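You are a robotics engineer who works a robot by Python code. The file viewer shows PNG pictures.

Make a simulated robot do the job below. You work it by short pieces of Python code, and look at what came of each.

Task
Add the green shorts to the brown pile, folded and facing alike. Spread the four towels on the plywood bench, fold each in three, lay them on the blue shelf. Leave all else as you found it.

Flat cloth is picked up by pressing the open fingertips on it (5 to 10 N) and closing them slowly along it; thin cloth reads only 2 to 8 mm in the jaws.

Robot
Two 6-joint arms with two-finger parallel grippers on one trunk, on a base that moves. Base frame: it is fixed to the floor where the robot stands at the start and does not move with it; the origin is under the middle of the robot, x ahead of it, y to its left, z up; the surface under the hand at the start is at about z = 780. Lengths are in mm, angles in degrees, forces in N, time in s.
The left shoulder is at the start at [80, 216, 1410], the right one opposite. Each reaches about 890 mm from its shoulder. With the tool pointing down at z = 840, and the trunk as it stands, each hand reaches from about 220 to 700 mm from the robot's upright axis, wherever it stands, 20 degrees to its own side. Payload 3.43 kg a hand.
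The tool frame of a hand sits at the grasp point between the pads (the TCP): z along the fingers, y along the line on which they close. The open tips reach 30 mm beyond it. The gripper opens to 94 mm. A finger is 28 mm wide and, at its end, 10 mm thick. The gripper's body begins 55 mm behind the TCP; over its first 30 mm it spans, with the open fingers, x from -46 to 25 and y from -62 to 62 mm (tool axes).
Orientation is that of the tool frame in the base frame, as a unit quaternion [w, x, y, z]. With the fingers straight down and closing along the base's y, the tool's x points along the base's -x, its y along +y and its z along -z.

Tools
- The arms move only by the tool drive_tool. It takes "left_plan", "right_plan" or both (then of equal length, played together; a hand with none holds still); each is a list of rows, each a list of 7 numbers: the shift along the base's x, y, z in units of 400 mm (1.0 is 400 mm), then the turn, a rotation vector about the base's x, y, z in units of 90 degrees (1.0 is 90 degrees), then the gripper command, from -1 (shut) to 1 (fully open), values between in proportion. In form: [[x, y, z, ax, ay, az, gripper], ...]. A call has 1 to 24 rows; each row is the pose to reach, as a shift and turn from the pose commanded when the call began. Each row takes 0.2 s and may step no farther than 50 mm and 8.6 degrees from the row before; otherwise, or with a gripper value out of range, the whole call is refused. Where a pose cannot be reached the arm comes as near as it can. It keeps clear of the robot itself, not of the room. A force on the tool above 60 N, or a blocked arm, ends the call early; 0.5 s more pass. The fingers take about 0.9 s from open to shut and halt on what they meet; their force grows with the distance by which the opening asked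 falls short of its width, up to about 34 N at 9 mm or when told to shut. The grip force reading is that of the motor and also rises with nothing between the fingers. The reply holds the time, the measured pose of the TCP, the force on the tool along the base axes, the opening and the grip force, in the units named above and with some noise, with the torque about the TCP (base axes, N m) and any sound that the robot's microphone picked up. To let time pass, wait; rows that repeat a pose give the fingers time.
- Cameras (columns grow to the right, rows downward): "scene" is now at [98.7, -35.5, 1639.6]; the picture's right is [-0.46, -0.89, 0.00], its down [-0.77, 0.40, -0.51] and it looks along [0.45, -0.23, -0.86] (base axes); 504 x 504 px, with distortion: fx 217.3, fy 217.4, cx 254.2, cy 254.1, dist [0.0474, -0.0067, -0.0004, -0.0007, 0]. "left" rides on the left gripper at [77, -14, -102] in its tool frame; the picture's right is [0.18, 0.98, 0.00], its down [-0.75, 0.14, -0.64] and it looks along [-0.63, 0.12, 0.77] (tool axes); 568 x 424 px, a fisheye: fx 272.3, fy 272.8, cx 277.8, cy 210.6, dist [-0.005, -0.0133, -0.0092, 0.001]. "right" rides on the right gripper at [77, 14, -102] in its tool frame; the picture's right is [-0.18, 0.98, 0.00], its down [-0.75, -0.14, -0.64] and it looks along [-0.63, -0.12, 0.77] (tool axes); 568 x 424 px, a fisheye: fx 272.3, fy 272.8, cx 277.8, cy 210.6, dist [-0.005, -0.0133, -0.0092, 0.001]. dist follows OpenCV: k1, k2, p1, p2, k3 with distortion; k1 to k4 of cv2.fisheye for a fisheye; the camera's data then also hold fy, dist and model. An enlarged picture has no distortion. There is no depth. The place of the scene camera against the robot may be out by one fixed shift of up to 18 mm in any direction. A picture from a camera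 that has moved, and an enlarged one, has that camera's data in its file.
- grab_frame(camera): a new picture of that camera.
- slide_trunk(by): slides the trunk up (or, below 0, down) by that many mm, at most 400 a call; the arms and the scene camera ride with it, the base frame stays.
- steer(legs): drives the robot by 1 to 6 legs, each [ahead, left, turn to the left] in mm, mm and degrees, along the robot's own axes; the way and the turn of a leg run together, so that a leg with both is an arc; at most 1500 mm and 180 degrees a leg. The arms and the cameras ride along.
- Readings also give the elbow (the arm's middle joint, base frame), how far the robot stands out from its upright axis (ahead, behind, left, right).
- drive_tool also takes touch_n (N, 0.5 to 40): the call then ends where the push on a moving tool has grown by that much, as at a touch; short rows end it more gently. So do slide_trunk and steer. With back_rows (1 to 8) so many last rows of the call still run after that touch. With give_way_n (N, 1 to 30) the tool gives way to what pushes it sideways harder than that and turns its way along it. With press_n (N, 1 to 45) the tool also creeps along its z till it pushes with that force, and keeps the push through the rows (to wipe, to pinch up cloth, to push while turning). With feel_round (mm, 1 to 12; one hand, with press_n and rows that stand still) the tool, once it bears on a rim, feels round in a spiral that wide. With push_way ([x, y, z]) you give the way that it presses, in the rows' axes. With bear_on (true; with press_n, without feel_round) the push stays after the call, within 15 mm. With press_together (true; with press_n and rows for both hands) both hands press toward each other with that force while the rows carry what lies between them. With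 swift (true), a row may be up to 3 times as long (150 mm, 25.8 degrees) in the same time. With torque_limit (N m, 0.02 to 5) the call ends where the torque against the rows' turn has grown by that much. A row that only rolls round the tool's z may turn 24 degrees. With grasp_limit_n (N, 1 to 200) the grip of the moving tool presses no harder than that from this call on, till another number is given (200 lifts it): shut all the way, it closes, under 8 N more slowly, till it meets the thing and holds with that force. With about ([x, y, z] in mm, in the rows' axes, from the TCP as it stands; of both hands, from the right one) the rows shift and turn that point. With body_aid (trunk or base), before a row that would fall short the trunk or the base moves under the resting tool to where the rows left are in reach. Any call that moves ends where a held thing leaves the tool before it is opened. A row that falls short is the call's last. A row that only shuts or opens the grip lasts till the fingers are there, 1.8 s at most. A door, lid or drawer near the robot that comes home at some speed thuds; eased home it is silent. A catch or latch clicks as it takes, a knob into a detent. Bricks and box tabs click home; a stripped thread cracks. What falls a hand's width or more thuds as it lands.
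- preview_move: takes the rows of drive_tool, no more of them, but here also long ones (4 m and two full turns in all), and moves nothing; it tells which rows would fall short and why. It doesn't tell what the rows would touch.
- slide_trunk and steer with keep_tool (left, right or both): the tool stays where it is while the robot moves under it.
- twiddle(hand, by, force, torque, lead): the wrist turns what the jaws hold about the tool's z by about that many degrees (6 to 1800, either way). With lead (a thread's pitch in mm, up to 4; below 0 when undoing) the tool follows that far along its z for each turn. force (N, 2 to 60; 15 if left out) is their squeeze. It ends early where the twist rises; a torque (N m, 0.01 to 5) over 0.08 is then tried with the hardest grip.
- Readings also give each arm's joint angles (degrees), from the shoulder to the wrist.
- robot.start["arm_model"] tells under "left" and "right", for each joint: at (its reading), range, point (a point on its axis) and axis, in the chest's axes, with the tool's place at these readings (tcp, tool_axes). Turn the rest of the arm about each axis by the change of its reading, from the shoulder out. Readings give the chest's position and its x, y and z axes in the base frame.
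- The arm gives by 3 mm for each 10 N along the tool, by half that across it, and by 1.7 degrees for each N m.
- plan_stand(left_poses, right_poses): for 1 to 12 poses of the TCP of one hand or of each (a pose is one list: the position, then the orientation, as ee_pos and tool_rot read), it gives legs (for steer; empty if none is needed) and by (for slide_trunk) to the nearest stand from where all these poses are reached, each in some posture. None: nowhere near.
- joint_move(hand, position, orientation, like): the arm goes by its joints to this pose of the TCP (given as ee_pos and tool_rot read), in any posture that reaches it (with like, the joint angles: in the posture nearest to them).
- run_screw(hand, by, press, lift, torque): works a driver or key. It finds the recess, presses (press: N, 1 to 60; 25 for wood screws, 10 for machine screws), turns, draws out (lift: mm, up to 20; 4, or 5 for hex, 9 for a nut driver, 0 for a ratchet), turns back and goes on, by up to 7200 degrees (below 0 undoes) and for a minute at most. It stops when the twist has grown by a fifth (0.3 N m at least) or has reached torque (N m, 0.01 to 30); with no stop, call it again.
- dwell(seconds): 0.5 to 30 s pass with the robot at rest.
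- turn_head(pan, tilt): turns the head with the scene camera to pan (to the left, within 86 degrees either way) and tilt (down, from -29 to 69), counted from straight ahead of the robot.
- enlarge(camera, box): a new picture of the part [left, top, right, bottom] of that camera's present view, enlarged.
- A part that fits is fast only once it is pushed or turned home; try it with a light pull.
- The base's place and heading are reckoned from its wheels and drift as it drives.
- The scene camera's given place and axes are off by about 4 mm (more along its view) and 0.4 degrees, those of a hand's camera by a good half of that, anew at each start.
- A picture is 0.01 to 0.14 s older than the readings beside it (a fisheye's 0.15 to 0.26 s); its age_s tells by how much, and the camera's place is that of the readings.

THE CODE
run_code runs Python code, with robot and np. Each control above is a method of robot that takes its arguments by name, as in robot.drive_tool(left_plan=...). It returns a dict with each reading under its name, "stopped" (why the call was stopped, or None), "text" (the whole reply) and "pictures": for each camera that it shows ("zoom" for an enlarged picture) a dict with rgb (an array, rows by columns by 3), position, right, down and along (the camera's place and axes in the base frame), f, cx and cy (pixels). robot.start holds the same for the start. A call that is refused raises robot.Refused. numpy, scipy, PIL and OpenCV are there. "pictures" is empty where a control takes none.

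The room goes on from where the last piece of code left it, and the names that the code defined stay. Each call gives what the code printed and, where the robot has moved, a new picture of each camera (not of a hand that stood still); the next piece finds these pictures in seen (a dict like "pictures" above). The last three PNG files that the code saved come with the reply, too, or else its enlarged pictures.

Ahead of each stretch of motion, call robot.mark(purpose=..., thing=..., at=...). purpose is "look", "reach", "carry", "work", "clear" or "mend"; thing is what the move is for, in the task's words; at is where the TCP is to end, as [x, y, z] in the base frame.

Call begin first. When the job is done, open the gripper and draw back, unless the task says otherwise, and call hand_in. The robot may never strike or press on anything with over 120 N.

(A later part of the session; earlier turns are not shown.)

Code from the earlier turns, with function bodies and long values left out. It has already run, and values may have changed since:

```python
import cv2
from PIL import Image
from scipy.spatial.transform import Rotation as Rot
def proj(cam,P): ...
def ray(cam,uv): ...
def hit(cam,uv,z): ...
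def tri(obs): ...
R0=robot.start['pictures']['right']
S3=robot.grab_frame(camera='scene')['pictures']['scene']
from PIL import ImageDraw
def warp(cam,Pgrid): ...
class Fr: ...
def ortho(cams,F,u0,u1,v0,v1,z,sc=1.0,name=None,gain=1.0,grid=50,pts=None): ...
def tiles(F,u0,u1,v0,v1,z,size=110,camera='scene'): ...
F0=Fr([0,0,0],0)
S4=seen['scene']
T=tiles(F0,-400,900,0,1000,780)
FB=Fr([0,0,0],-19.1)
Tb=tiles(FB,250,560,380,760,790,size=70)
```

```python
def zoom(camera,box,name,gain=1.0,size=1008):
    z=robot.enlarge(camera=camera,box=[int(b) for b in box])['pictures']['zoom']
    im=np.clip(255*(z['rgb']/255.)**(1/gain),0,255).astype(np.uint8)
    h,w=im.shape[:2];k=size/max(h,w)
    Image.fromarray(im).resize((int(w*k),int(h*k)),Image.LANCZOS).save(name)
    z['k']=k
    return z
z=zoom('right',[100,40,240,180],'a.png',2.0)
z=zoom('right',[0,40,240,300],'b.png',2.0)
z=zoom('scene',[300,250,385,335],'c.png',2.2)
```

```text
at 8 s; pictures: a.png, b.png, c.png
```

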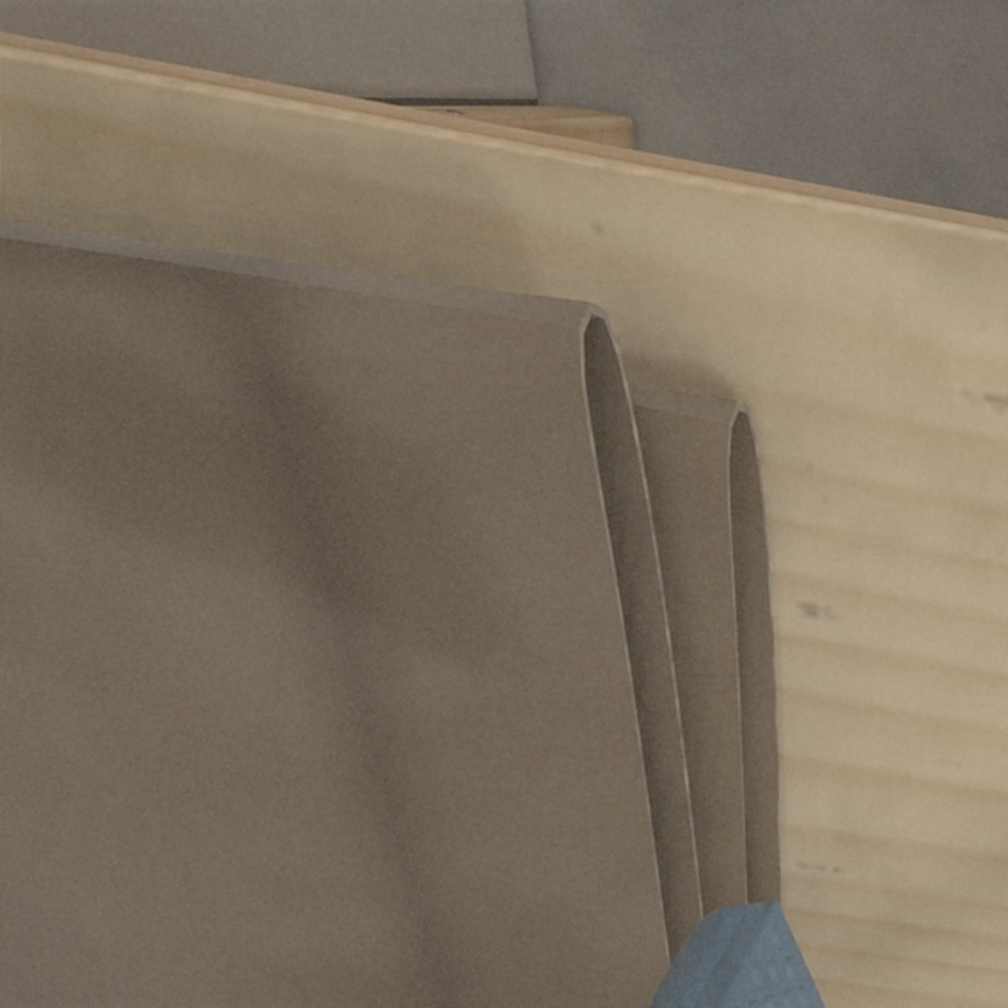

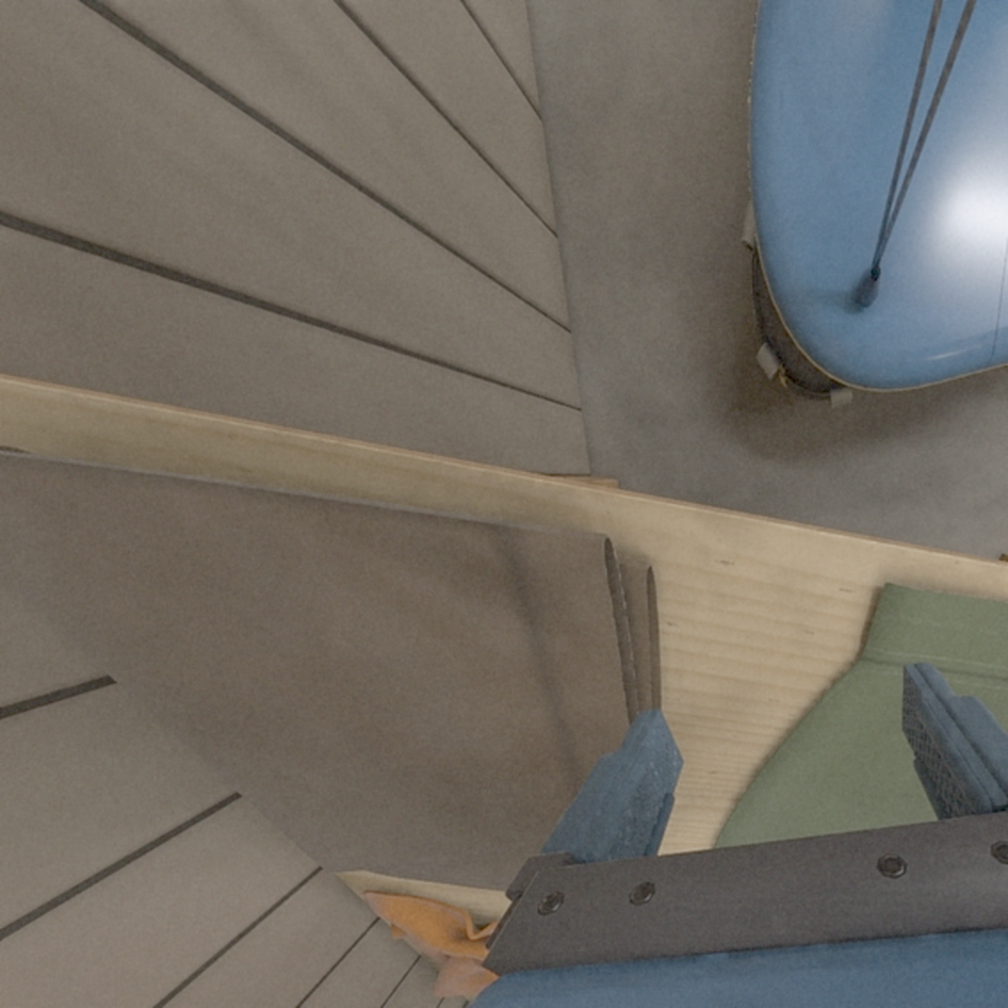

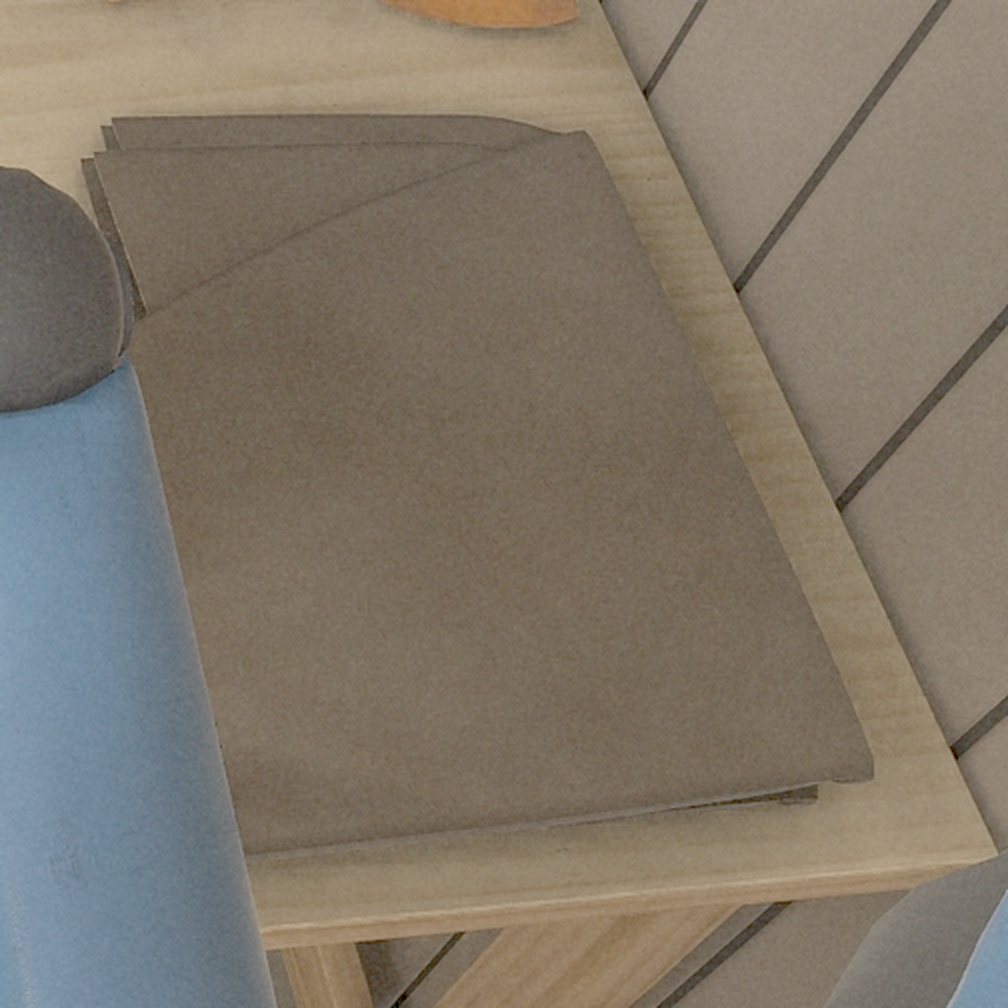

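```python
import time
z1=zoom('scene',[120,110,260,250],'a.png',1.4)
z2=zoom('scene',[250,100,390,240],'b.png',1.4)
z3=zoom('right',[150,0,420,100],'c.png',1.8)
```

```text
at 8 s; pictures: a.png, b.png, c.png
```

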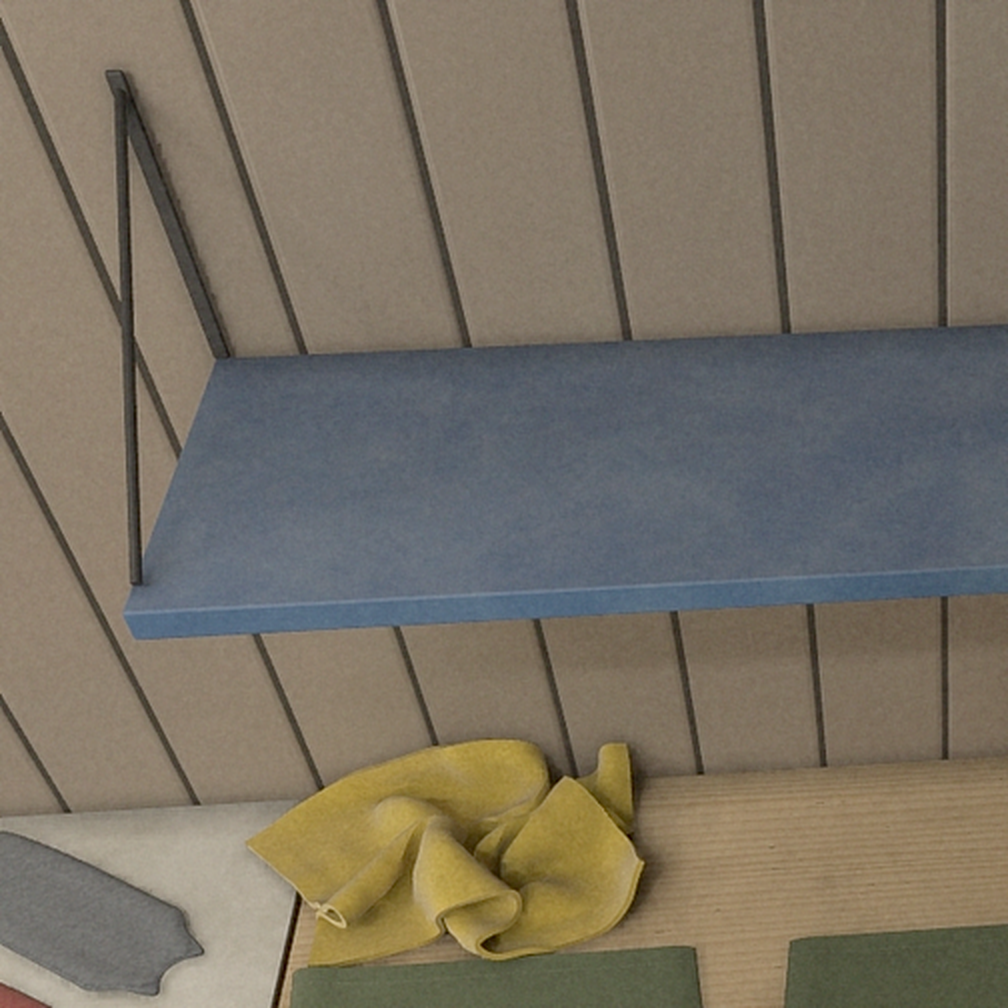

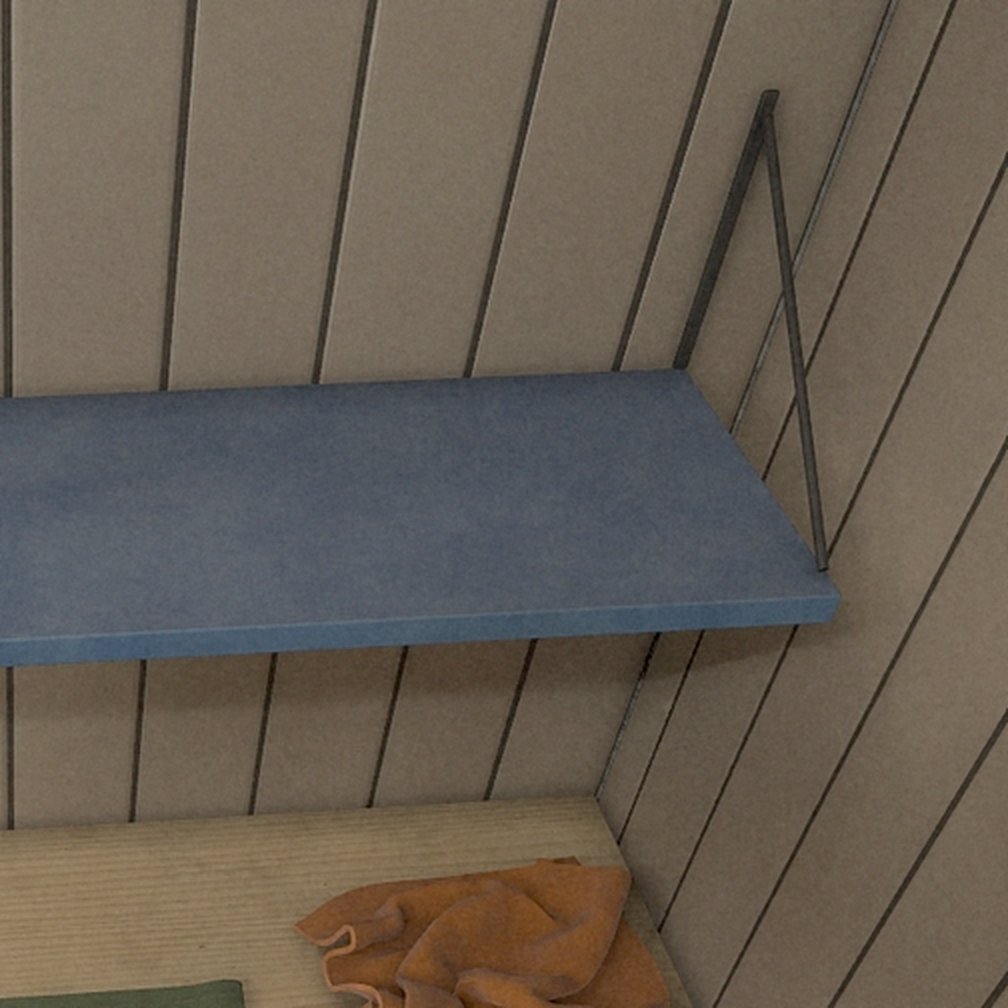

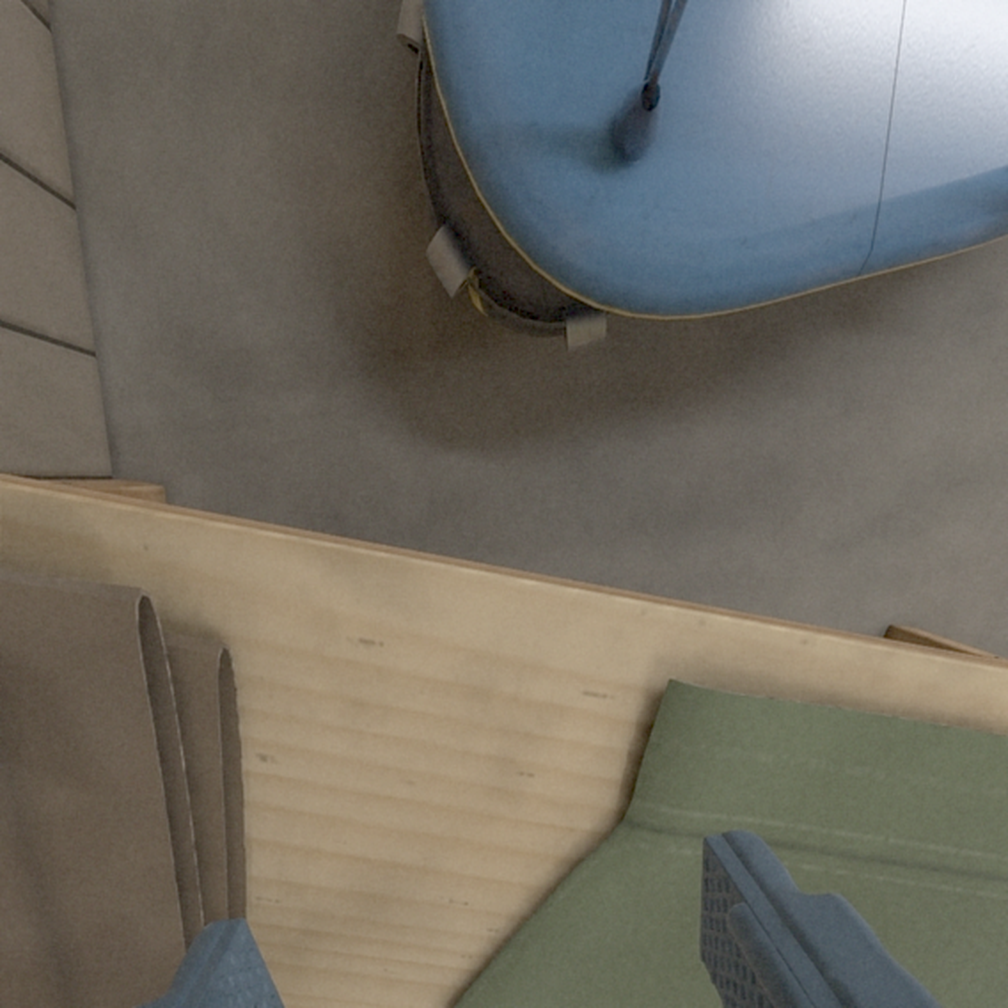

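```python
def zp(z,p): return (np.array(p)+.5)/z['k']-.5
def hitv(cam,uv,F,v):
    d=ray(cam,uv);t=(v-(cam['position']-F.o)@F.v)/(d@F.v);return cam['position']+t*d
print('bench back',FB.l(hit(z2,zp(z2,(597,797)),780)),FB.l(hit(z1,zp(z1,(297,802)),780)))
for vw in (1078,1090):
    A=hitv(z1,zp(z1,(217,360)),FB,vw);B=hitv(z2,zp(z2,(686,368)),FB,vw)
    print(vw,FB.l(A).round(),FB.l(B).round(),FB.l(hit(z1,zp(z1,(124,614)),A[2])).round(),FB.l(hit(z2,zp(z2,(840,594)),B[2])).round())
    print(' bracket top',FB.l(hitv(z1,zp(z1,(115,72)),FB,vw)).round())
    fr=FB.l(hit(z1,zp(z1,(124,614)),A[2]));print(' under',FB.l(hitv(z1,zp(z1,(133,640)),FB,fr[1])).round())
# table height by triangulation: right waist corner
Z=robot.enlarge(camera='scene',box=[255,310,295,350])['pictures']['zoom']
Image.fromarray(Z['rgb']).save('a.png')
print(FB.l(hit(z3,zp(z3,(671,681)),780)))
# base outline
for p in [(430,40),(520,250),(660,320),(860,275),(585,345),(440,260)]:
    print(p,[hit(z3,zp(z3,p),zz).round() for zz in (150,250)])
print('legs',FB.l(hit(S4,(190,371),0)).round(),FB.l(hit(z3,zp(z3,(165,490)),0)).round(),FB.l(hit(z3,zp(z3,(890,628)),0)).round(), 'wall',FB.l(hit(z3,zp(z3,(80,240)),0)).round())
z4=zoom('scene',[140,320,360,460],'b.png',1.8)
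```

```text
bench back [ 564.34184671 1064.93343631  780.        ] [-429.11759025 1079.00897807  780.        ]
1078 [-359. 1078. 1142.] [ 526. 1078. 1134.] [-361.  829. 1142.] [ 522.  828. 1134.]
 bracket top [-354. 1078. 1302.]
 under [-363.  829. 1125.]
1090 [-364. 1090. 1135.] [ 532. 1090. 1128.] [-365.  838. 1135.] [ 528.  837. 1128.]
 bracket top [-359. 1090. 1297.]
 under [-367.  838. 1119.]
[119.97383035 415.23066337 780.        ]
(430, 40) [array([  58., -280.,  150.]), array([  86., -282.,  250.])]
(520, 250) [array([ 168., -231.,  150.]), array([ 184., -238.,  250.])]
(660, 320) [array([ 229., -119.,  150.]), array([ 238., -140.,  250.])]
(860, 275) [array([234.,  43., 150.]), array([242.,   3., 250.])]
(585, 345) [array([ 232., -183.,  150.]), array([ 240., -196.,  250.])]
(440, 260) [array([ 162., -296.,  150.]), array([ 178., -296.,  250.])]
legs [-399.  454.    0.] [519. 442.   0.] [-357.  446.    0.] wall [574. 264.   0.]
at 8 s; pictures: a.png, b.png
```

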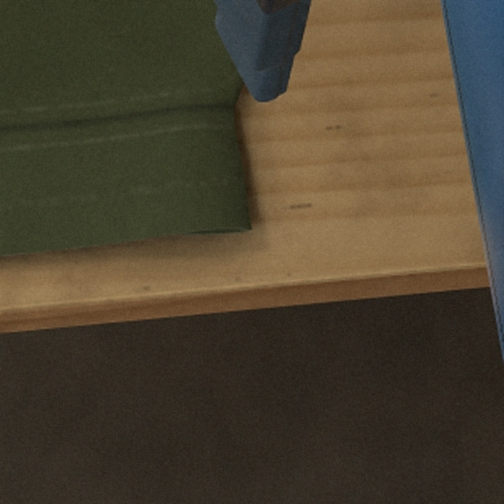

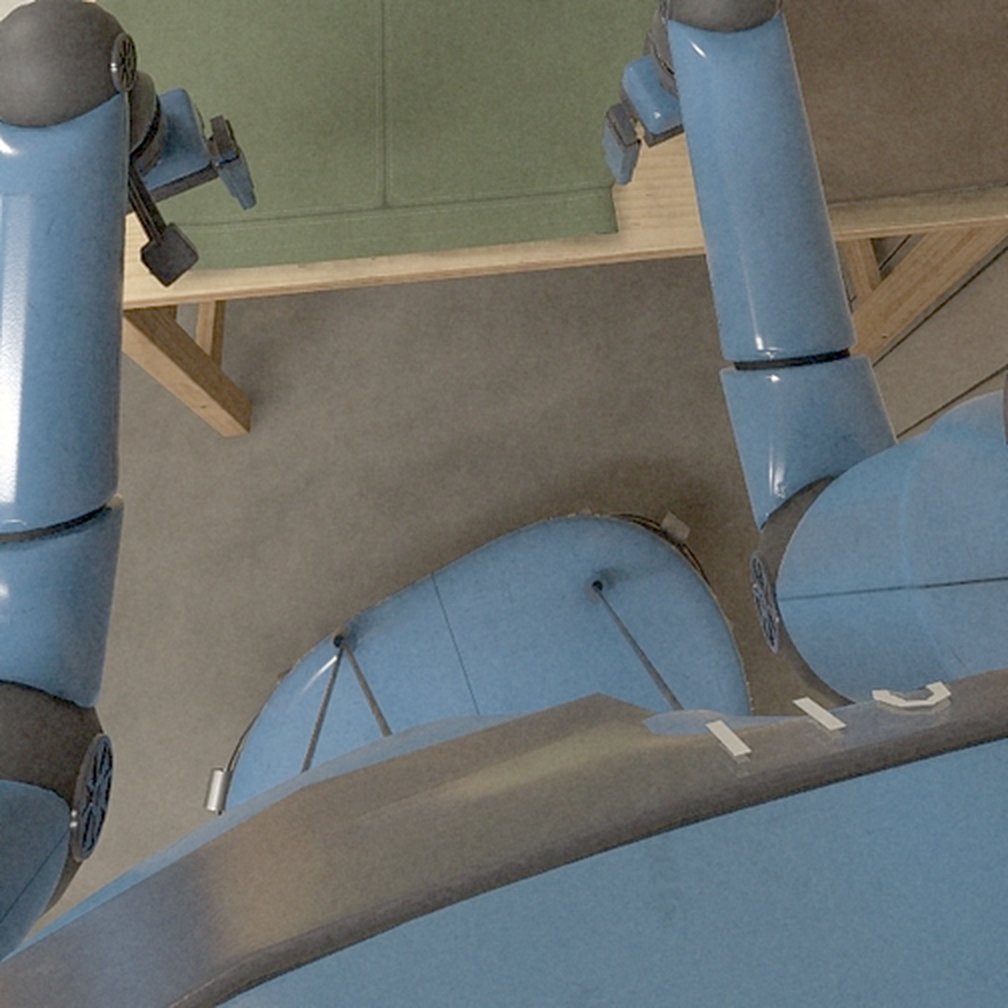

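```python
z5=zoom('right',[60,0,510,60],'a.png',1.8)
z6=zoom('left',[60,0,510,60],'b.png',1.8)
print({k:v for k,v in z5.items() if k!='rgb'})
```

```text
{'position': array([ 299.5, -296.6,  993.8]), 'right': array([ 0.185 ,  0.9827, -0.0016]), 'down': array([ 0.7537, -0.1408,  0.642 ]), 'along': array([ 0.6307, -0.1201, -0.7667]), 'f': 132.4, 'cx': 283.8, 'cy': 283.8, 'age_s': 0.171, 'k': 1.7746478873239437}
at 8 s; pictures: a.png, b.png
```

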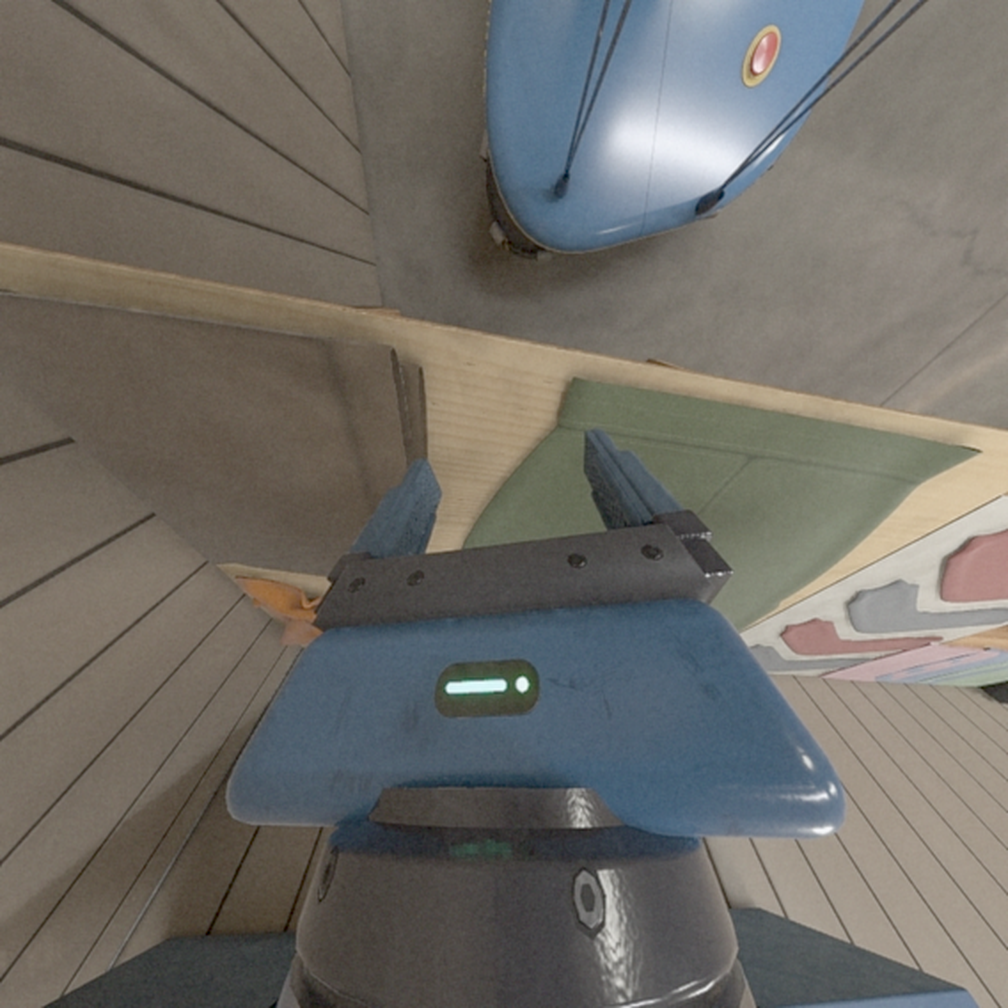

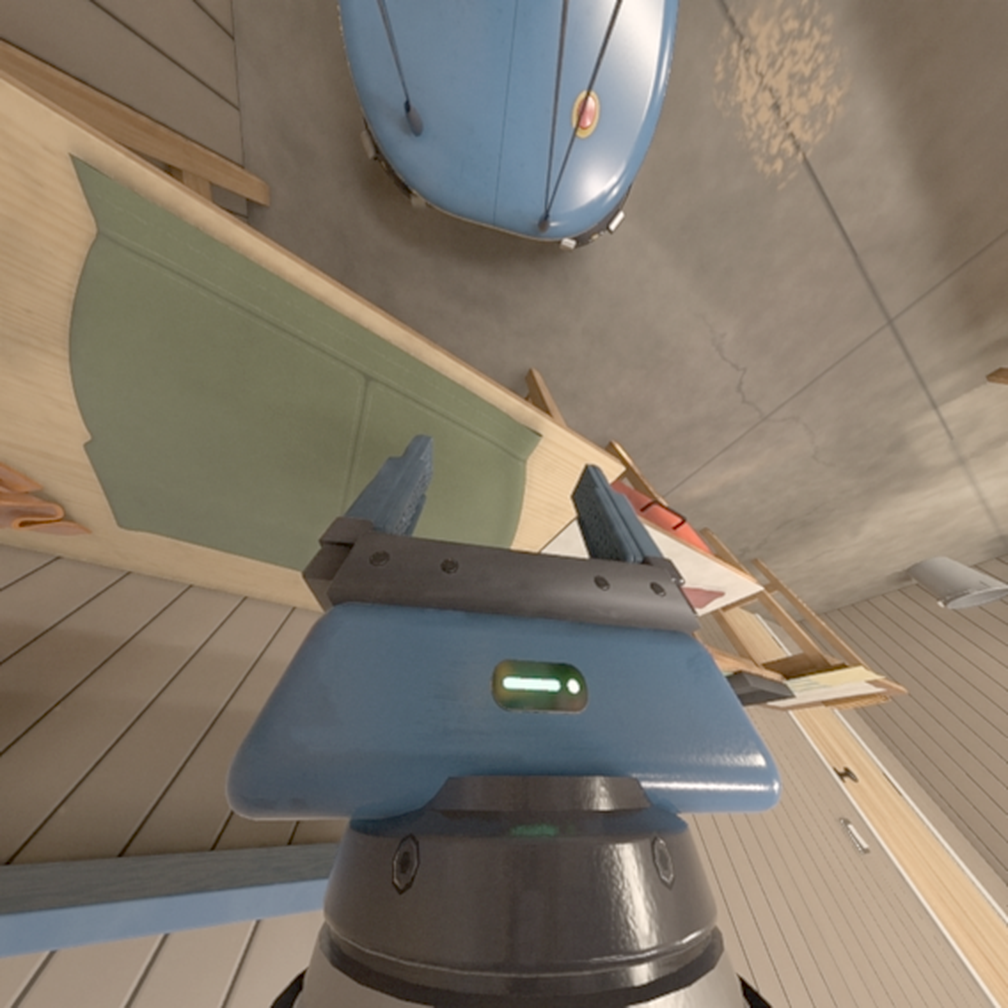

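```python
print(tri([(z5,zp(z5,(562,185))),(z6,zp(z6,(408,107))),(z4,zp(z4,(597,585)))]))
PL=tri([(z5,zp(z5,(716,195))),(z6,zp(z6,(546,222))),(z4,zp(z4,(339,640)))]);print(PL)
# directions of the left cords from planes
def plane(c,p,q): 
    n=np.cross(ray(c,zp(c,p)),ray(c,zp(c,q)));return n/np.linalg.norm(n)
for a,b in [(((546,222),(567,0)),((339,640),(305,768))),(((546,222),(621,0)),((339,640),(388,733))),(((546,222),(567,0)),((339,640),(388,733))),(((546,222),(621,0)),((339,640),(305,768)))]:
    d=np.cross(plane(z6,*a),plane(z4,*b));d/=np.linalg.norm(d);d*=np.sign(d[2]);print(d.round(2),[round(float(d@plane(z5,(716,195),q)),3) for q in [(893,0),(922,0)]])
AM=robot.start['arm_model']
def fk(hand,q):
    m=AM[hand];Rr=np.eye(3);t=np.zeros(3);pts=[]
    for i in range(7):
        p=np.array(m['point'][i]);a=np.array(m['axis'][i]);pts.append(Rr@p+t)
        if np.linalg.norm(a)<.5: continue
        Ri=Rot.from_rotvec(a/np.linalg.norm(a)*np.radians(q[i]-m['at'][i])).as_matrix()
        t=t+Rr@(p-Ri@p);Rr=Rr@Ri
    return Rr@np.array(m['tcp'])+t,Rr@np.array(m['tool_axes']).T,np.array(pts)
for h in('left','right'):
    q=[0,0,0,90,0,0,0];print(h,[x.round(1) for x in fk(h,q)])
```

```text
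(array([ 149.94913689, -157.70636625,  296.66812421]), [5.7, 6.1, 10.5])
(array([222.24490451, 120.11839795, 289.39503585]), [7.4, 8.2, 8.4])
[-0.08 -0.12  0.99] [0.12, 0.064]
[ 0.15 -0.07  0.99] [0.33, 0.288]
[-0.09 -0.12  0.99] [0.118, 0.061]
[-0.26  0.02  0.97] [0.064, -0.017]
left [array([ 639.4,  215.7, -399.2]), array([[ 0.,  0.,  1.],
       [ 0.,  1., -0.],
       [-1.,  0.,  0.]]), array([[ 7.970e+01,  2.157e+02,  1.021e+02],
       [ 7.980e+01,  2.157e+02,  2.000e-01],
       [ 7.980e+01,  2.157e+02, -1.085e+02],
       [ 1.168e+02,  2.157e+02, -3.622e+02],
       [ 2.185e+02,  2.157e+02, -3.992e+02],
       [ 4.344e+02,  2.157e+02, -3.992e+02],
       [ 5.044e+02,  2.157e+02, -3.992e+02]])]
right [array([ 639.4, -215.5, -399.1]), array([[ 0., -0.,  1.],
       [-0.,  1.,  0.],
       [-1., -0.,  0.]]), array([[ 7.970e+01, -2.156e+02,  1.021e+02],
       [ 7.980e+01, -2.156e+02,  2.000e-01],
       [ 7.980e+01, -2.155e+02, -1.085e+02],
       [ 1.168e+02, -2.156e+02, -3.622e+02],
       [ 2.184e+02, -2.156e+02, -3.992e+02],
       [ 4.344e+02, -2.155e+02, -3.992e+02],
       [ 5.044e+02, -2.155e+02, -3.992e+02]])]
at 8 s; pictures: none, as the robot has not moved
```

```python
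def nrm(a): a=np.asarray(a,float);return a/np.linalg.norm(a)
UP=np.array([0,0,1.])
def toolR(F,yaw=0,lean=(0,0)):
    "yaw: deg CCW, 0 = closing along u, camera toward the robot; lean: fingertips point toward (u,v) by that many deg"
    R=np.stack([-F.v,-F.u,-UP],1)
    R=Rot.from_rotvec(UP*np.radians(yaw)).as_matrix()@R
    d=lean[0]*F.u+lean[1]*F.v;a=np.linalg.norm(d)
    if a>1e-6: R=Rot.from_rotvec(np.cross(-UP,d/a)*np.radians(a)).as_matrix()@R
    return R
def q2R(q): return Rot.from_quat([q[1],q[2],q[3],q[0]]).as_matrix()
def R2q(R): q=Rot.from_matrix(R).as_quat();return [q[3],q[0],q[1],q[2]]
L1=np.hypot(37,362.3);L2=np.hypot(317.6,37);A1=np.degrees(np.arctan2(37,362.3));A2=np.degrees(np.arctan2(37,317.6))
def Rz(a): return Rot.from_euler('z',a,degrees=True).as_matrix()
def Ry(a): return Rot.from_euler('y',a,degrees=True).as_matrix()
def ik(hand,P,R,base,cz,flip=False):
    "base=(x,y,heading); returns dict with joints and points in the base frame"
    Rb=Rz(base[2]);o=np.array([base[0],base[1],cz]);s=1 if hand=='left' else -1
    p=Rb.T@(P-o);Rl=Rb.T@R;W=p-205*Rl[:,2];S=np.array([79.8,s*215.6,0]);d=W-S
    yaw=np.degrees(np.arctan2(d[1],d[0]));r=np.hypot(d[0],d[1]);D=np.linalg.norm(d)
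    Dc=min(D,L1+L2-1e-3)
    al=np.degrees(np.arccos(np.clip((L1**2+Dc**2-L2**2)/(2*L1*Dc),-1,1)));up=np.degrees(np.arctan2(r,-d[2]))-al
    q2=up-A1;e=np.array([L1*np.sin(np.radians(up)),-L1*np.cos(np.radians(up))])
    fa=np.degrees(np.arctan2(d[2]-e[1],r-e[0]))+A2
    q4=fa+90-q2
    Rf=Rz(yaw)@Ry(-fa);M=Rf.T@Rl@np.array([[0,0,1],[0,1,0],[-1,0,0.]]).T
    a,b,c=Rot.from_matrix(M).as_euler('XYX',degrees=True)
    if flip: a=(a+360)%360-180;c=(c+360)%360-180;b=-b
    q=np.array([s*yaw,q2,0,q4,-s*a,-b,-s*c])
    E=S+Rz(yaw)@np.array([e[0],0,e[1]])
    rg=np.array(AM[hand]['range']);mg=np.minimum(q-rg[:,0],rg[:,1]-q);mg[2]=99
    w=lambda x:Rb@x+o
    return dict(q=q,m=mg.min(),slack=L1+L2-D,S=w(S),E=w(E),W=w(W),P=P,R=R)
st=robot.start
for h in('left','right'):
    k=ik(h,np.array(st[h+'_ee_pos']),q2R(st[h+'_tool_rot']),(0,0,0),1410);print(k['q'].round(1),st[h+'_joint angles'],k['E'].round())
    P=np.array([450,-50,900.]);R=toolR(F0,30,(20,25));k=ik(h,P,R,(0,0,0),1410);f=fk(h,k['q']);print(k['q'].round(),(f[0]+[0,0,1410]-P).round(1),np.abs(f[1]-R).max().round(3))
for v in (860,950,1040):
    r=robot.plan_stand(right_poses=[list(FB.w(190,v,812))+R2q(toolR(FB))]);print(v,r['text'])
```

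```text
[-2.140e+01  1.020e+01  0.000e+00  1.051e+02  1.000e-01 -1.151e+02
  2.160e+01] [-21.4, 10.1, 0.0, 105.2, 0.1, -115.2, 21.5] [ 173.  179. 1060.]
[-35.  -1.   0. 103.   2. -70.  65.] [0.  0.1 0.1] 0.0
[  17.8   -6.3    0.   112.2    0.  -105.9  -17.8] [17.8, -6.3, 0.0, 112.3, 0.0, -106.0, -17.8] [  77. -215. 1046.]
[-39.   2.   0.  99. -31. -93.   5.] [-0.   0.1  0.1] 0.0
860 legs: [[225.0, -150.0, 0.0]]
by: -100.0
950 legs: [[225.0, -75.0, 0.0], [0.0, 0.0, 15.0]]
by: -200.0
1040 legs: [[225.0, -75.0, 0.0], [0.0, 0.0, 15.0]]
by: -300.0
at 8 s; pictures: scene
```

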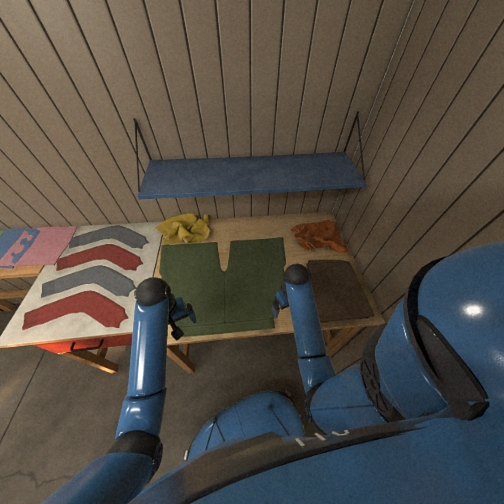

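```python
from scipy.spatial.transform import Slerp
ZT=780.
def boxd(p,lo,hi):
    return np.linalg.norm(np.maximum(np.maximum(np.array(lo)-p,p-np.array(hi)),0),axis=-1)
def spheres(hand,k):
    P,R=k['P'],k['R'];s=-1 if hand=='left' else 1
    loc=[(0,0,15,16),(0,0,-25,20)]+[(x,y,-70,18) for x in(-28,8) for y in(-46,0,46)]+[(x,y,-108,24) for x in(-22,4) for y in(-46,0,46)]+[(0,0,-150,42),(0,0,-205,42),(77,14*s,-105,24),(50,7*s,-140,18)]
    out=[list(P+R@np.array(l[:3]))+[l[3]] for l in loc]
    out+=[list(k['W']+(k['E']-k['W'])*t)+[42+12*t] for t in np.linspace(.15,1,7)]
    out+=[list(k['E']+(k['S']-k['E'])*t)+[56] for t in np.linspace(.2,1,5)]
    return np.array(out)
def clear(hand,k,F=None):
    F=F or FB;sp=spheres(hand,k);p=F.l(sp[:,:3]);r=sp[:,3]
    sh=(boxd(p,(-365,828,1118),(530,1100,1140))-r).min()
    wall=min((562-p[:,0]-r).min(),(1075-p[:,1]-r).min())
    be=(boxd(p,(-1100,388,0),(560,1080,ZT))-r)[2:].min()
    return sh,wall,be
def armd(a,b):
    A=spheres('left',a);B=spheres('right',b)
    return (np.linalg.norm(A[:,None,:3]-B[None,:,:3],axis=-1)-A[:,None,3]-B[None,:,3]).min()
def baseF(u,v,h,F=None):
    F=F or FB;p=F.w(u,v,0);return (p[0],p[1],F.ang+h)
def report(Ls,Rs,base,cz,F=None,verbose=False):
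    rows=[]
    n=len(Ls) if Ls is not None else len(Rs)
    for i in range(n):
        row=[];ks={}
        for h,T in(('left',Ls),('right',Rs)):
            if T is None: continue
            k=ik(h,T[i][0],T[i][1],base,cz);ks[h]=k;row+=[k['m'],k['slack'],*clear(h,k,F)]
            if verbose: print(i,h,k['q'].round().astype(int),round(k['slack']),np.round(clear(h,k,F)))
        if len(ks)==2: row.append(armd(ks['left'],ks['right']))
        rows.append(row)
    return np.array(rows).min(0).round()
def tip(F,u,v,h,yaw=0,lean=(0,0),g=None,zt=None):
    "pose from the fingertip point, h above the table"
    R=toolR(F,yaw,lean);return (F.w(u,v,(ZT if zt is None else zt)+h)-30*R[:,2],R,g)
def sm(s): s=np.clip(s,0,1);return s*s*(3-2*s)
def fold1(s,uc=-82,Rn=141,Rf=259,vn=434,vf=850):
    ph=np.pi*s
    hn=Rn*.8*np.sin(ph)+10*s;hf=Rf*.72*np.sin(ph)+10*s
    Ln=tip(FB,uc+Rn*np.cos(ph),vn,hn,0,(50*sm(s),0))
    Rr=tip(FB,uc+Rf*np.cos(ph),vf,hf,0,(40*sm(s),42*sm(s/.3)-20*sm((s-.6)/.4)))
    return Ln,Rr
ss=np.linspace(0,1,21);TR=[fold1(s) for s in ss]
np.set_printoptions(suppress=True,linewidth=160)
print('L: jointmargin slack shelf wall bench | R ... | armdist')
for h in (19.1,35):
  for cz in (1410,1330):
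    for u in (130,50,-30,-110,-190):
        b=baseF(u,185,h)
        print(h,cz,u,report([t[0] for t in TR[:11]],[t[1] for t in TR[:11]],b,cz),report([t[0] for t in TR[10:]],[t[1] for t in TR[10:]],b,cz))
```

```text
L: jointmargin slack shelf wall bench | R ... | armdist
19.1 1410 130 [  1. 193. 352. 433.  82.  33.  19.  12. 179.  82.  97.] [  -8.   74.  352.  589.   21.   11. -332.   35.  198.   30.  116.]
19.1 1410 50 [  9. 162. 352. 433.  82.  31.  30.  12. 179.  82.  63.] [  -2.  110.  352.  595.   21.   11. -271.   35.  210.   30.   82.]
19.1 1410 -30 [ 15. 121. 352. 433.  82.  31.  31.  12. 179.  82.  19.] [   8.  136.  352.  595.   21.   11. -213.   35.  210.   30.   48.]
19.1 1410 -110 [ 17.  72. 352. 433.  82.  32.  23.  12. 179.  82. -37.] [  20.  151.  352.  595.   21.   11. -158.   35.  210.   30.   13.]
19.1 1410 -190 [ 21.  17. 352. 433.  82.  24.   5.  12. 179.  82. -71.] [  25.  155.  352.  595.   21.   11. -107.   35.  210.   30.  -29.]
19.1 1330 130 [-13. 255. 352. 433.  82.  18.  62.  12. 179.  82.  85.] [ -19.  134.  352.  595.   21.   11. -299.   35.  198.   30.   93.]
19.1 1330 50 [ -5. 219. 352. 433.  82.  17.  75.  12. 179.  82.  42.] [ -12.  173.  352.  595.   21.   11. -236.   35.  210.   30.   63.]
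19.1 1330 -30 [  0. 174. 352. 433.  82.  17.  76.  12. 179.  82. -13.] [  -2.  203.  352.  595.   21.   11. -175.   35.  210.   30.   30.]
19.1 1330 -110 [  3. 120. 352. 433.  82.  18.  67.  12. 179.  82. -61.] [   7.  220.  352.  595.   21.   11. -117.   35.  210.   30.   -9.]
19.1 1330 -190 [  7.  61. 352. 433.  82.  20.  48.  12. 179.  82. -85.] [ 11. 224. 352. 595.  21.  11. -64.  35. 210.  30. -52.]
35 1410 130 [  2. 161. 352. 433.  82.  26.  60.  12. 179.  82.  88.] [  -4.   43.  352.  595.   21.   11. -278.   35.  210.   30.  101.]
35 1410 50 [  8. 133. 352. 433.  82.  26.  65.  12. 179.  82.  42.] [   2.   78.  352.  595.   21.   11. -217.   35.  210.   30.   70.]
35 1410 -30 [ 14.  95. 352. 433.  82.  28.  61.  12. 179.  82. -16.] [  10.  103.  352.  595.   21.   11. -159.   35.  210.   30.   37.]
35 1410 -110 [ 18.  49. 352. 433.  82.  29.  46.  12. 179.  82. -66.] [  19.  119.  352.  595.   21.   11. -105.   35.  210.   30.   -3.]
35 1410 -190 [ 11.  -4. 352. 433.  82.  31.  22.  12. 179.  82. -86.] [ 24. 123. 352. 595.  21.  11. -56.  35. 210.  30. -48.]
35 1330 130 [-12. 219. 352. 433.  82.  13. 107.  12. 179.  82.  70.] [ -15.   99.  352.  595.   21.   11. -243.   35.  210.   30.   85.]
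35 1330 50 [ -6. 187. 352. 433.  82.  13. 113.  12. 179.  82.  11.] [  -9.  137.  352.  595.   21.   11. -179.   35.  210.   30.   55.]
35 1330 -30 [ -0. 145. 352. 433.  82.  13. 108.  12. 179.  82. -48.] [  -0.  166.  352.  595.   21.   11. -119.   35.  210.   30.   20.]
35 1330 -110 [  4.  95. 352. 433.  82.  15.  92.  12. 179.  82. -72.] [  6. 183. 352. 595.  21.  11. -62.  35. 210.  30. -21.]
35 1330 -190 [  9.  39. 352. 433.  82.  18.  66.  12. 179.  82. -69.] [ 10. 188. 352. 595.  21.  11. -10.  35. 210.  30. -54.]
at 8 s; pictures: none, as the robot has not moved
```

```python
def fold1(s,uc=-82,Rn=141,Rf=259,vn=434,vf=840,ln=45,lf=25,lv=35):
    ph=np.pi*s
    hn=Rn*.8*np.sin(ph)+10*s;hf=Rf*.72*np.sin(ph)+10*s
    Ln=tip(FB,uc+Rn*np.cos(ph),vn,hn,0,(ln*sm(s),0))
    Rr=tip(FB,uc+Rf*np.cos(ph),vf,hf,0,(lf*sm((s-.4)/.6),lv*sm(s/.25)))
    return Ln,Rr
ss=np.linspace(0,1,9);TR=[fold1(s) for s in ss]
def score(r): return min(r[0]*3,r[1],r[5]*3,r[6],r[10],r[3],r[8])
res={0:[],1:[],2:[]}
for h in (19,35,50,65):
  for cz in (1410,1350,1290):
    for v in (150,190):
      for u in (150,90,30,-30,-90,-150):
        b=baseF(u,v,h)
        a=report([t[0] for t in TR[:5]],[t[1] for t in TR[:5]],b,cz);c=report([t[0] for t in TR[4:]],[t[1] for t in TR[4:]],b,cz)
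        res[0].append((score(a),h,cz,u,v,a));res[1].append((score(c),h,cz,u,v,c));res[2].append((min(score(a),score(c)),h,cz,u,v,np.minimum(a,c)))
for k in res:
    print(k)
    for x in sorted(res[k],key=lambda x:-x[0])[:8]: print(x)
```

```text
0
(np.float64(33.0), 19, 1410, 30, 190, array([ 11., 155., 352., 433.,  82.,  31.,  43.,  29., 189.,  82.,  59.]))
(np.float64(25.0), 35, 1410, 30, 150, array([  9., 104., 352., 433.,  82.,  31.,  46.,  29., 189.,  82.,  25.]))
(np.float64(25.0), 35, 1410, 30, 190, array([  9., 127., 352., 433.,  82.,  28.,  77.,  29., 189.,  82.,  25.]))
(np.float64(18.0), 19, 1410, 90, 190, array([  6., 181., 352., 433.,  82.,  33.,  37.,  29., 189.,  82.,  93.]))
(np.float64(18.0), 50, 1410, 90, 150, array([  6.,  98., 352., 433.,  82.,  29.,  67.,  29., 189.,  82.,  30.]))
(np.float64(18.0), 65, 1410, 150, 150, array([  6.,  84., 352., 433.,  82.,  28.,  77.,  29., 189.,  82.,  32.]))
(np.float64(15.0), 19, 1410, -30, 190, array([ 15., 123., 352., 433.,  82.,  31.,  43.,  29., 189.,  82.,  15.]))
(np.float64(15.0), 35, 1410, 90, 150, array([  5., 127., 352., 433.,  82.,  31.,  44.,  29., 189.,  82.,  69.]))
1
(np.float64(-3.0), 19, 1290, -150, 190, array([ -1., 273., 352., 595.,  30.,  11.,   5.,  29., 227.,  36.,  -0.]))
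(np.float64(-3.0), 65, 1410, -30, 190, array([  9.,  45., 352., 595.,  30.,  21.,   3.,  29., 227.,  36.,  -3.]))
(np.float64(-5.0), 50, 1350, -30, 190, array([  1., 128., 352., 595.,  30.,  11.,  -5.,  29., 227.,  36.,  21.]))
(np.float64(-7.0), 50, 1410, -90, 190, array([ 15.,  97., 352., 595.,  30.,  11.,  -2.,  29., 227.,  36.,  -7.]))
(np.float64(-9.0), 65, 1350, 30, 190, array([ -3.,  63., 352., 595.,  30.,  11.,  -0.,  29., 227.,  36.,  25.]))
(np.float64(-12.0), 35, 1290, -90, 150, array([ -4., 200., 352., 595.,  30.,  11.,  -2.,  29., 227.,  36.,   8.]))
(np.float64(-12.0), 35, 1290, -90, 190, array([ -4., 227., 352., 595.,  30.,   8.,  19.,  29., 227.,  36.,  10.]))
(np.float64(-13.0), 35, 1350, -90, 190, array([  6., 182., 352., 595.,  30.,  11., -13.,  29., 227.,  36.,  10.]))
2
(np.float64(-33.0), 65, 1290, 90, 150, array([-11.,  44., 352., 433.,  30.,   8., -31.,  29., 189.,  36., -32.]))
(np.float64(-36.0), 35, 1290, -30, 190, array([ -8., 170., 352., 433.,  30.,   8., -25.,  29., 189.,  36., -36.]))
(np.float64(-36.0), 50, 1290, 30, 150, array([-10., 120., 352., 433.,  30.,   9., -36.,  29., 189.,  36., -33.]))
(np.float64(-36.0), 50, 1290, 30, 190, array([-12., 148., 352., 433.,  30.,   6., -18.,  29., 189.,  36., -35.]))
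(np.float64(-42.0), 65, 1290, 90, 190, array([-14.,  71., 352., 433.,  30.,   5., -14.,  29., 189.,  36., -35.]))
(np.float64(-44.0), 65, 1350, 90, 190, array([ -5.,  36., 352., 433.,  30.,  11., -44.,  29., 189.,  36., -41.]))
(np.float64(-45.0), 35, 1290, -30, 150, array([ -7., 146., 352., 433.,  30.,  11., -45.,  29., 189.,  36., -41.]))
(np.float64(-47.0), 19, 1290, -90, 190, array([ -6., 158., 352., 433.,  30.,  11., -37.,  29., 189.,  36., -47.]))
at 8 s; pictures: none, as the robot has not moved
```

```python
def fold1(s,uc=-82,Rn=141,Rf=259,vn=434,vf=850,ln=45,lf=25,lv=45,lvn=20):
    ph=np.pi*s
    hn=Rn*.8*np.sin(ph)+12*s;hf=Rf*.72*np.sin(ph)+15*s
    Ln=tip(FB,uc+Rn*np.cos(ph),vn,hn,0,(ln*sm(s),lvn*sm(s/.4)))
    Rr=tip(FB,uc+Rf*np.cos(ph),vf,hf,0,(lf*sm((s-.4)/.6),lv*sm(s/.25)))
    return Ln,Rr
res=[]
for ln,lf,lv,lvn in [(45,25,45,0),(45,25,45,20),(55,30,45,15),(45,15,45,15),(50,25,38,15),(50,35,50,15)]:
  TR=[fold1(s,ln=ln,lf=lf,lv=lv,lvn=lvn) for s in (.5,.65,.8,1)];rr=[]
  for h in (19,30,45):
   for cz in (1380,1320,1260):
    for v in (200,):
      for u in (-30,-70,-110,-150):
        c=report([t[0] for t in TR],[t[1] for t in TR],baseF(u,v,h),cz);rr.append((score(c),h,cz,u,v,c))
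  print(ln,lf,lv,lvn)
  for x in sorted(rr,key=lambda x:-x[0])[:3]: print('  ',x)
```

```text
45 25 45 0
   (np.float64(6.0), 30, 1320, -110, 200, array([  2., 228., 352., 595.,  32.,  21.,   6.,  42., 219.,  17.,   8.]))
   (np.float64(-3.0), 45, 1320, -70, 200, array([ -1., 182., 352., 595.,  32.,  15.,  28.,  42., 219.,  17.,  10.]))
   (np.float64(-4.0), 19, 1320, -150, 200, array([  5., 256., 352., 595.,  32.,  11.,  -3.,  42., 219.,  17.,  -4.]))
45 25 45 20
   (np.float64(22.0), 45, 1320, -70, 200, array([ 16., 217., 400., 620.,  25.,  15.,  28.,  42., 219.,  17.,  22.]))
   (np.float64(21.0), 45, 1260, -70, 200, array([  7., 263., 400., 620.,  25.,  10.,  61.,  42., 219.,  17.,  24.]))
   (np.float64(15.0), 45, 1260, -30, 200, array([  5., 252., 400., 620.,  25.,  13.,  31.,  42., 219.,  17.,  50.]))
55 30 45 15
   (np.float64(15.0), 30, 1260, -110, 200, array([  5., 271., 391., 613.,   9.,  15.,  21.,  42., 219.,  12.,  26.]))
   (np.float64(15.0), 45, 1260, -70, 200, array([  5., 225., 391., 613.,   9.,  10.,  43.,  42., 219.,  12.,  29.]))
   (np.float64(11.0), 45, 1320, -70, 200, array([ 15., 179., 391., 613.,   9.,  15.,  11.,  42., 219.,  12.,  30.]))
45 15 45 15
   (np.float64(30.0), 45, 1320, -30, 200, array([ 10., 200., 390., 615.,  28.,  18.,  33.,  42., 219.,  25.,  48.]))
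   (np.float64(22.0), 45, 1380, -70, 200, array([ 23., 163., 390., 615.,  28.,  22.,  24.,  42., 219.,  25.,  22.]))
   (np.float64(22.0), 45, 1320, -70, 200, array([ 13., 211., 390., 615.,  28.,  15.,  61.,  42., 219.,  25.,  22.]))
50 25 38 15
   (np.float64(22.0), 45, 1320, -70, 200, array([ 15., 195., 390., 614.,  19.,  15.,  27.,  26., 218.,  34.,  22.]))
   (np.float64(15.0), 30, 1260, -110, 200, array([  5., 287., 390., 614.,  19.,   7.,  34.,  26., 218.,  34.,  22.]))
   (np.float64(9.0), 45, 1260, -70, 200, array([  3., 241., 390., 614.,  19.,   5.,  58.,  26., 218.,  34.,  28.]))
50 35 50 15
   (np.float64(9.0), 45, 1260, -70, 200, array([  3., 241., 390., 614.,  19.,   9.,  26.,  50., 220.,  -6.,  26.]))
   (np.float64(4.0), 30, 1260, -110, 200, array([  5., 287., 390., 614.,  19.,  15.,   4.,  50., 220.,  -6.,  24.]))
   (np.float64(-2.0), 30, 1320, -150, 200, array([ 14., 241., 390., 614.,  19.,  11.,  -1.,  50., 220.,  -6.,  -2.]))
at 8 s; pictures: none, as the robot has not moved
```

```python
def fold1(s,uc=-82,Rn=141,Rf=259,vn=434,vf=850,ln=45,lf=22,lv=42,lvn=18,lv0=20):
    ph=np.pi*s
    hn=Rn*.8*np.sin(ph)+12*s;hf=Rf*.72*np.sin(ph)+15*s
    Ln=tip(FB,uc+Rn*np.cos(ph),vn,hn,0,(ln*sm(s),lvn*sm(s/.4)))
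    Rr=tip(FB,uc+Rf*np.cos(ph),vf,hf,0,(lf*sm((s-.4)/.6),lv0+(lv-lv0)*sm(s/.3)))
    return Ln,Rr
for cz in (1410,1370,1330):
  for name,S_,hs,us in (('first',(0,.15,.3,.45,.55),(19.1,30,40),(130,90,50,10,-30)),('second',(.5,.65,.8,1),(35,45,55,65),(10,-30,-60,-90))):
    TR=[fold1(s) for s in S_];rr=[]
    for h in hs:
      for u in us:
        c=report([t[0] for t in TR],[t[1] for t in TR],baseF(u,200,h),cz);rr.append((score(c),h,cz,u,c))
    print(name)
    for x in sorted(rr,key=lambda x:-x[0])[:3]: print('  ',x)
```

```text
first
   (np.float64(54.0), 30, 1410, 90, array([ 18., 166., 365., 433.,  82.,  34., 114.,  37., 214.,  73.,  76.]))
   (np.float64(51.0), 40, 1410, 90, array([ 21., 148., 365., 433.,  82.,  32., 132.,  37., 214.,  73.,  51.]))
   (np.float64(48.0), 30, 1410, 130, array([ 16., 179., 365., 433.,  82.,  35., 102.,  37., 214.,  73., 104.]))
second
   (np.float64(10.0), 65, 1410, -30, array([ 23.,  84., 396., 619.,  26.,  22.,  15.,  36., 219.,  27.,  10.]))
   (np.float64(6.0), 55, 1410, -60, array([ 27., 116., 396., 619.,  26.,  23.,   6.,  36., 219.,  27.,  16.]))
   (np.float64(-4.0), 45, 1410, -90, array([ 30., 144., 396., 619.,  26.,  11.,  -4.,  36., 219.,  27.,  19.]))
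first
   (np.float64(42.0), 40, 1370, 90, array([ 14., 177., 365., 433.,  82.,  26., 161.,  37., 214.,  73.,  43.]))
   (np.float64(36.0), 30, 1370, 90, array([ 12., 195., 365., 433.,  82.,  29., 142.,  37., 214.,  73.,  64.]))
   (np.float64(36.0), 30, 1370, 50, array([ 12., 178., 365., 433.,  82.,  28., 145.,  37., 214.,  73.,  36.]))
second
   (np.float64(15.0), 65, 1370, 10, array([ 14.,  99., 396., 619.,  26.,  18.,  15.,  36., 219.,  27.,  30.]))
   (np.float64(13.0), 55, 1370, -30, array([ 19., 140., 396., 619.,  26.,  19.,  13.,  36., 219.,  27.,  27.]))
   (np.float64(6.0), 45, 1370, -90, array([ 24., 178., 396., 619.,  26.,  20.,  22.,  36., 219.,  27.,   6.]))
first
   (np.float64(18.0), 30, 1330, 90, array([  6., 224., 365., 433.,  82.,  23., 162.,  37., 214.,  73.,  55.]))
   (np.float64(18.0), 30, 1330, 50, array([  6., 205., 365., 433.,  82.,  23., 171.,  37., 214.,  73.,  26.]))
   (np.float64(18.0), 40, 1330, 90, array([  6., 204., 365., 433.,  82.,  21., 188.,  37., 214.,  73.,  30.]))
second
   (np.float64(29.0), 55, 1330, -30, array([ 13., 170., 396., 619.,  26.,  15.,  37.,  36., 219.,  27.,  29.]))
   (np.float64(27.0), 65, 1330, 10, array([  9., 128., 396., 619.,  26.,  14.,  39.,  36., 219.,  27.,  31.]))
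   (np.float64(26.0), 45, 1330, -60, array([ 17., 204., 396., 619.,  26.,  17.,  26.,  36., 219.,  27.,  31.]))
at 8 s; pictures: none, as the robot has not moved
```

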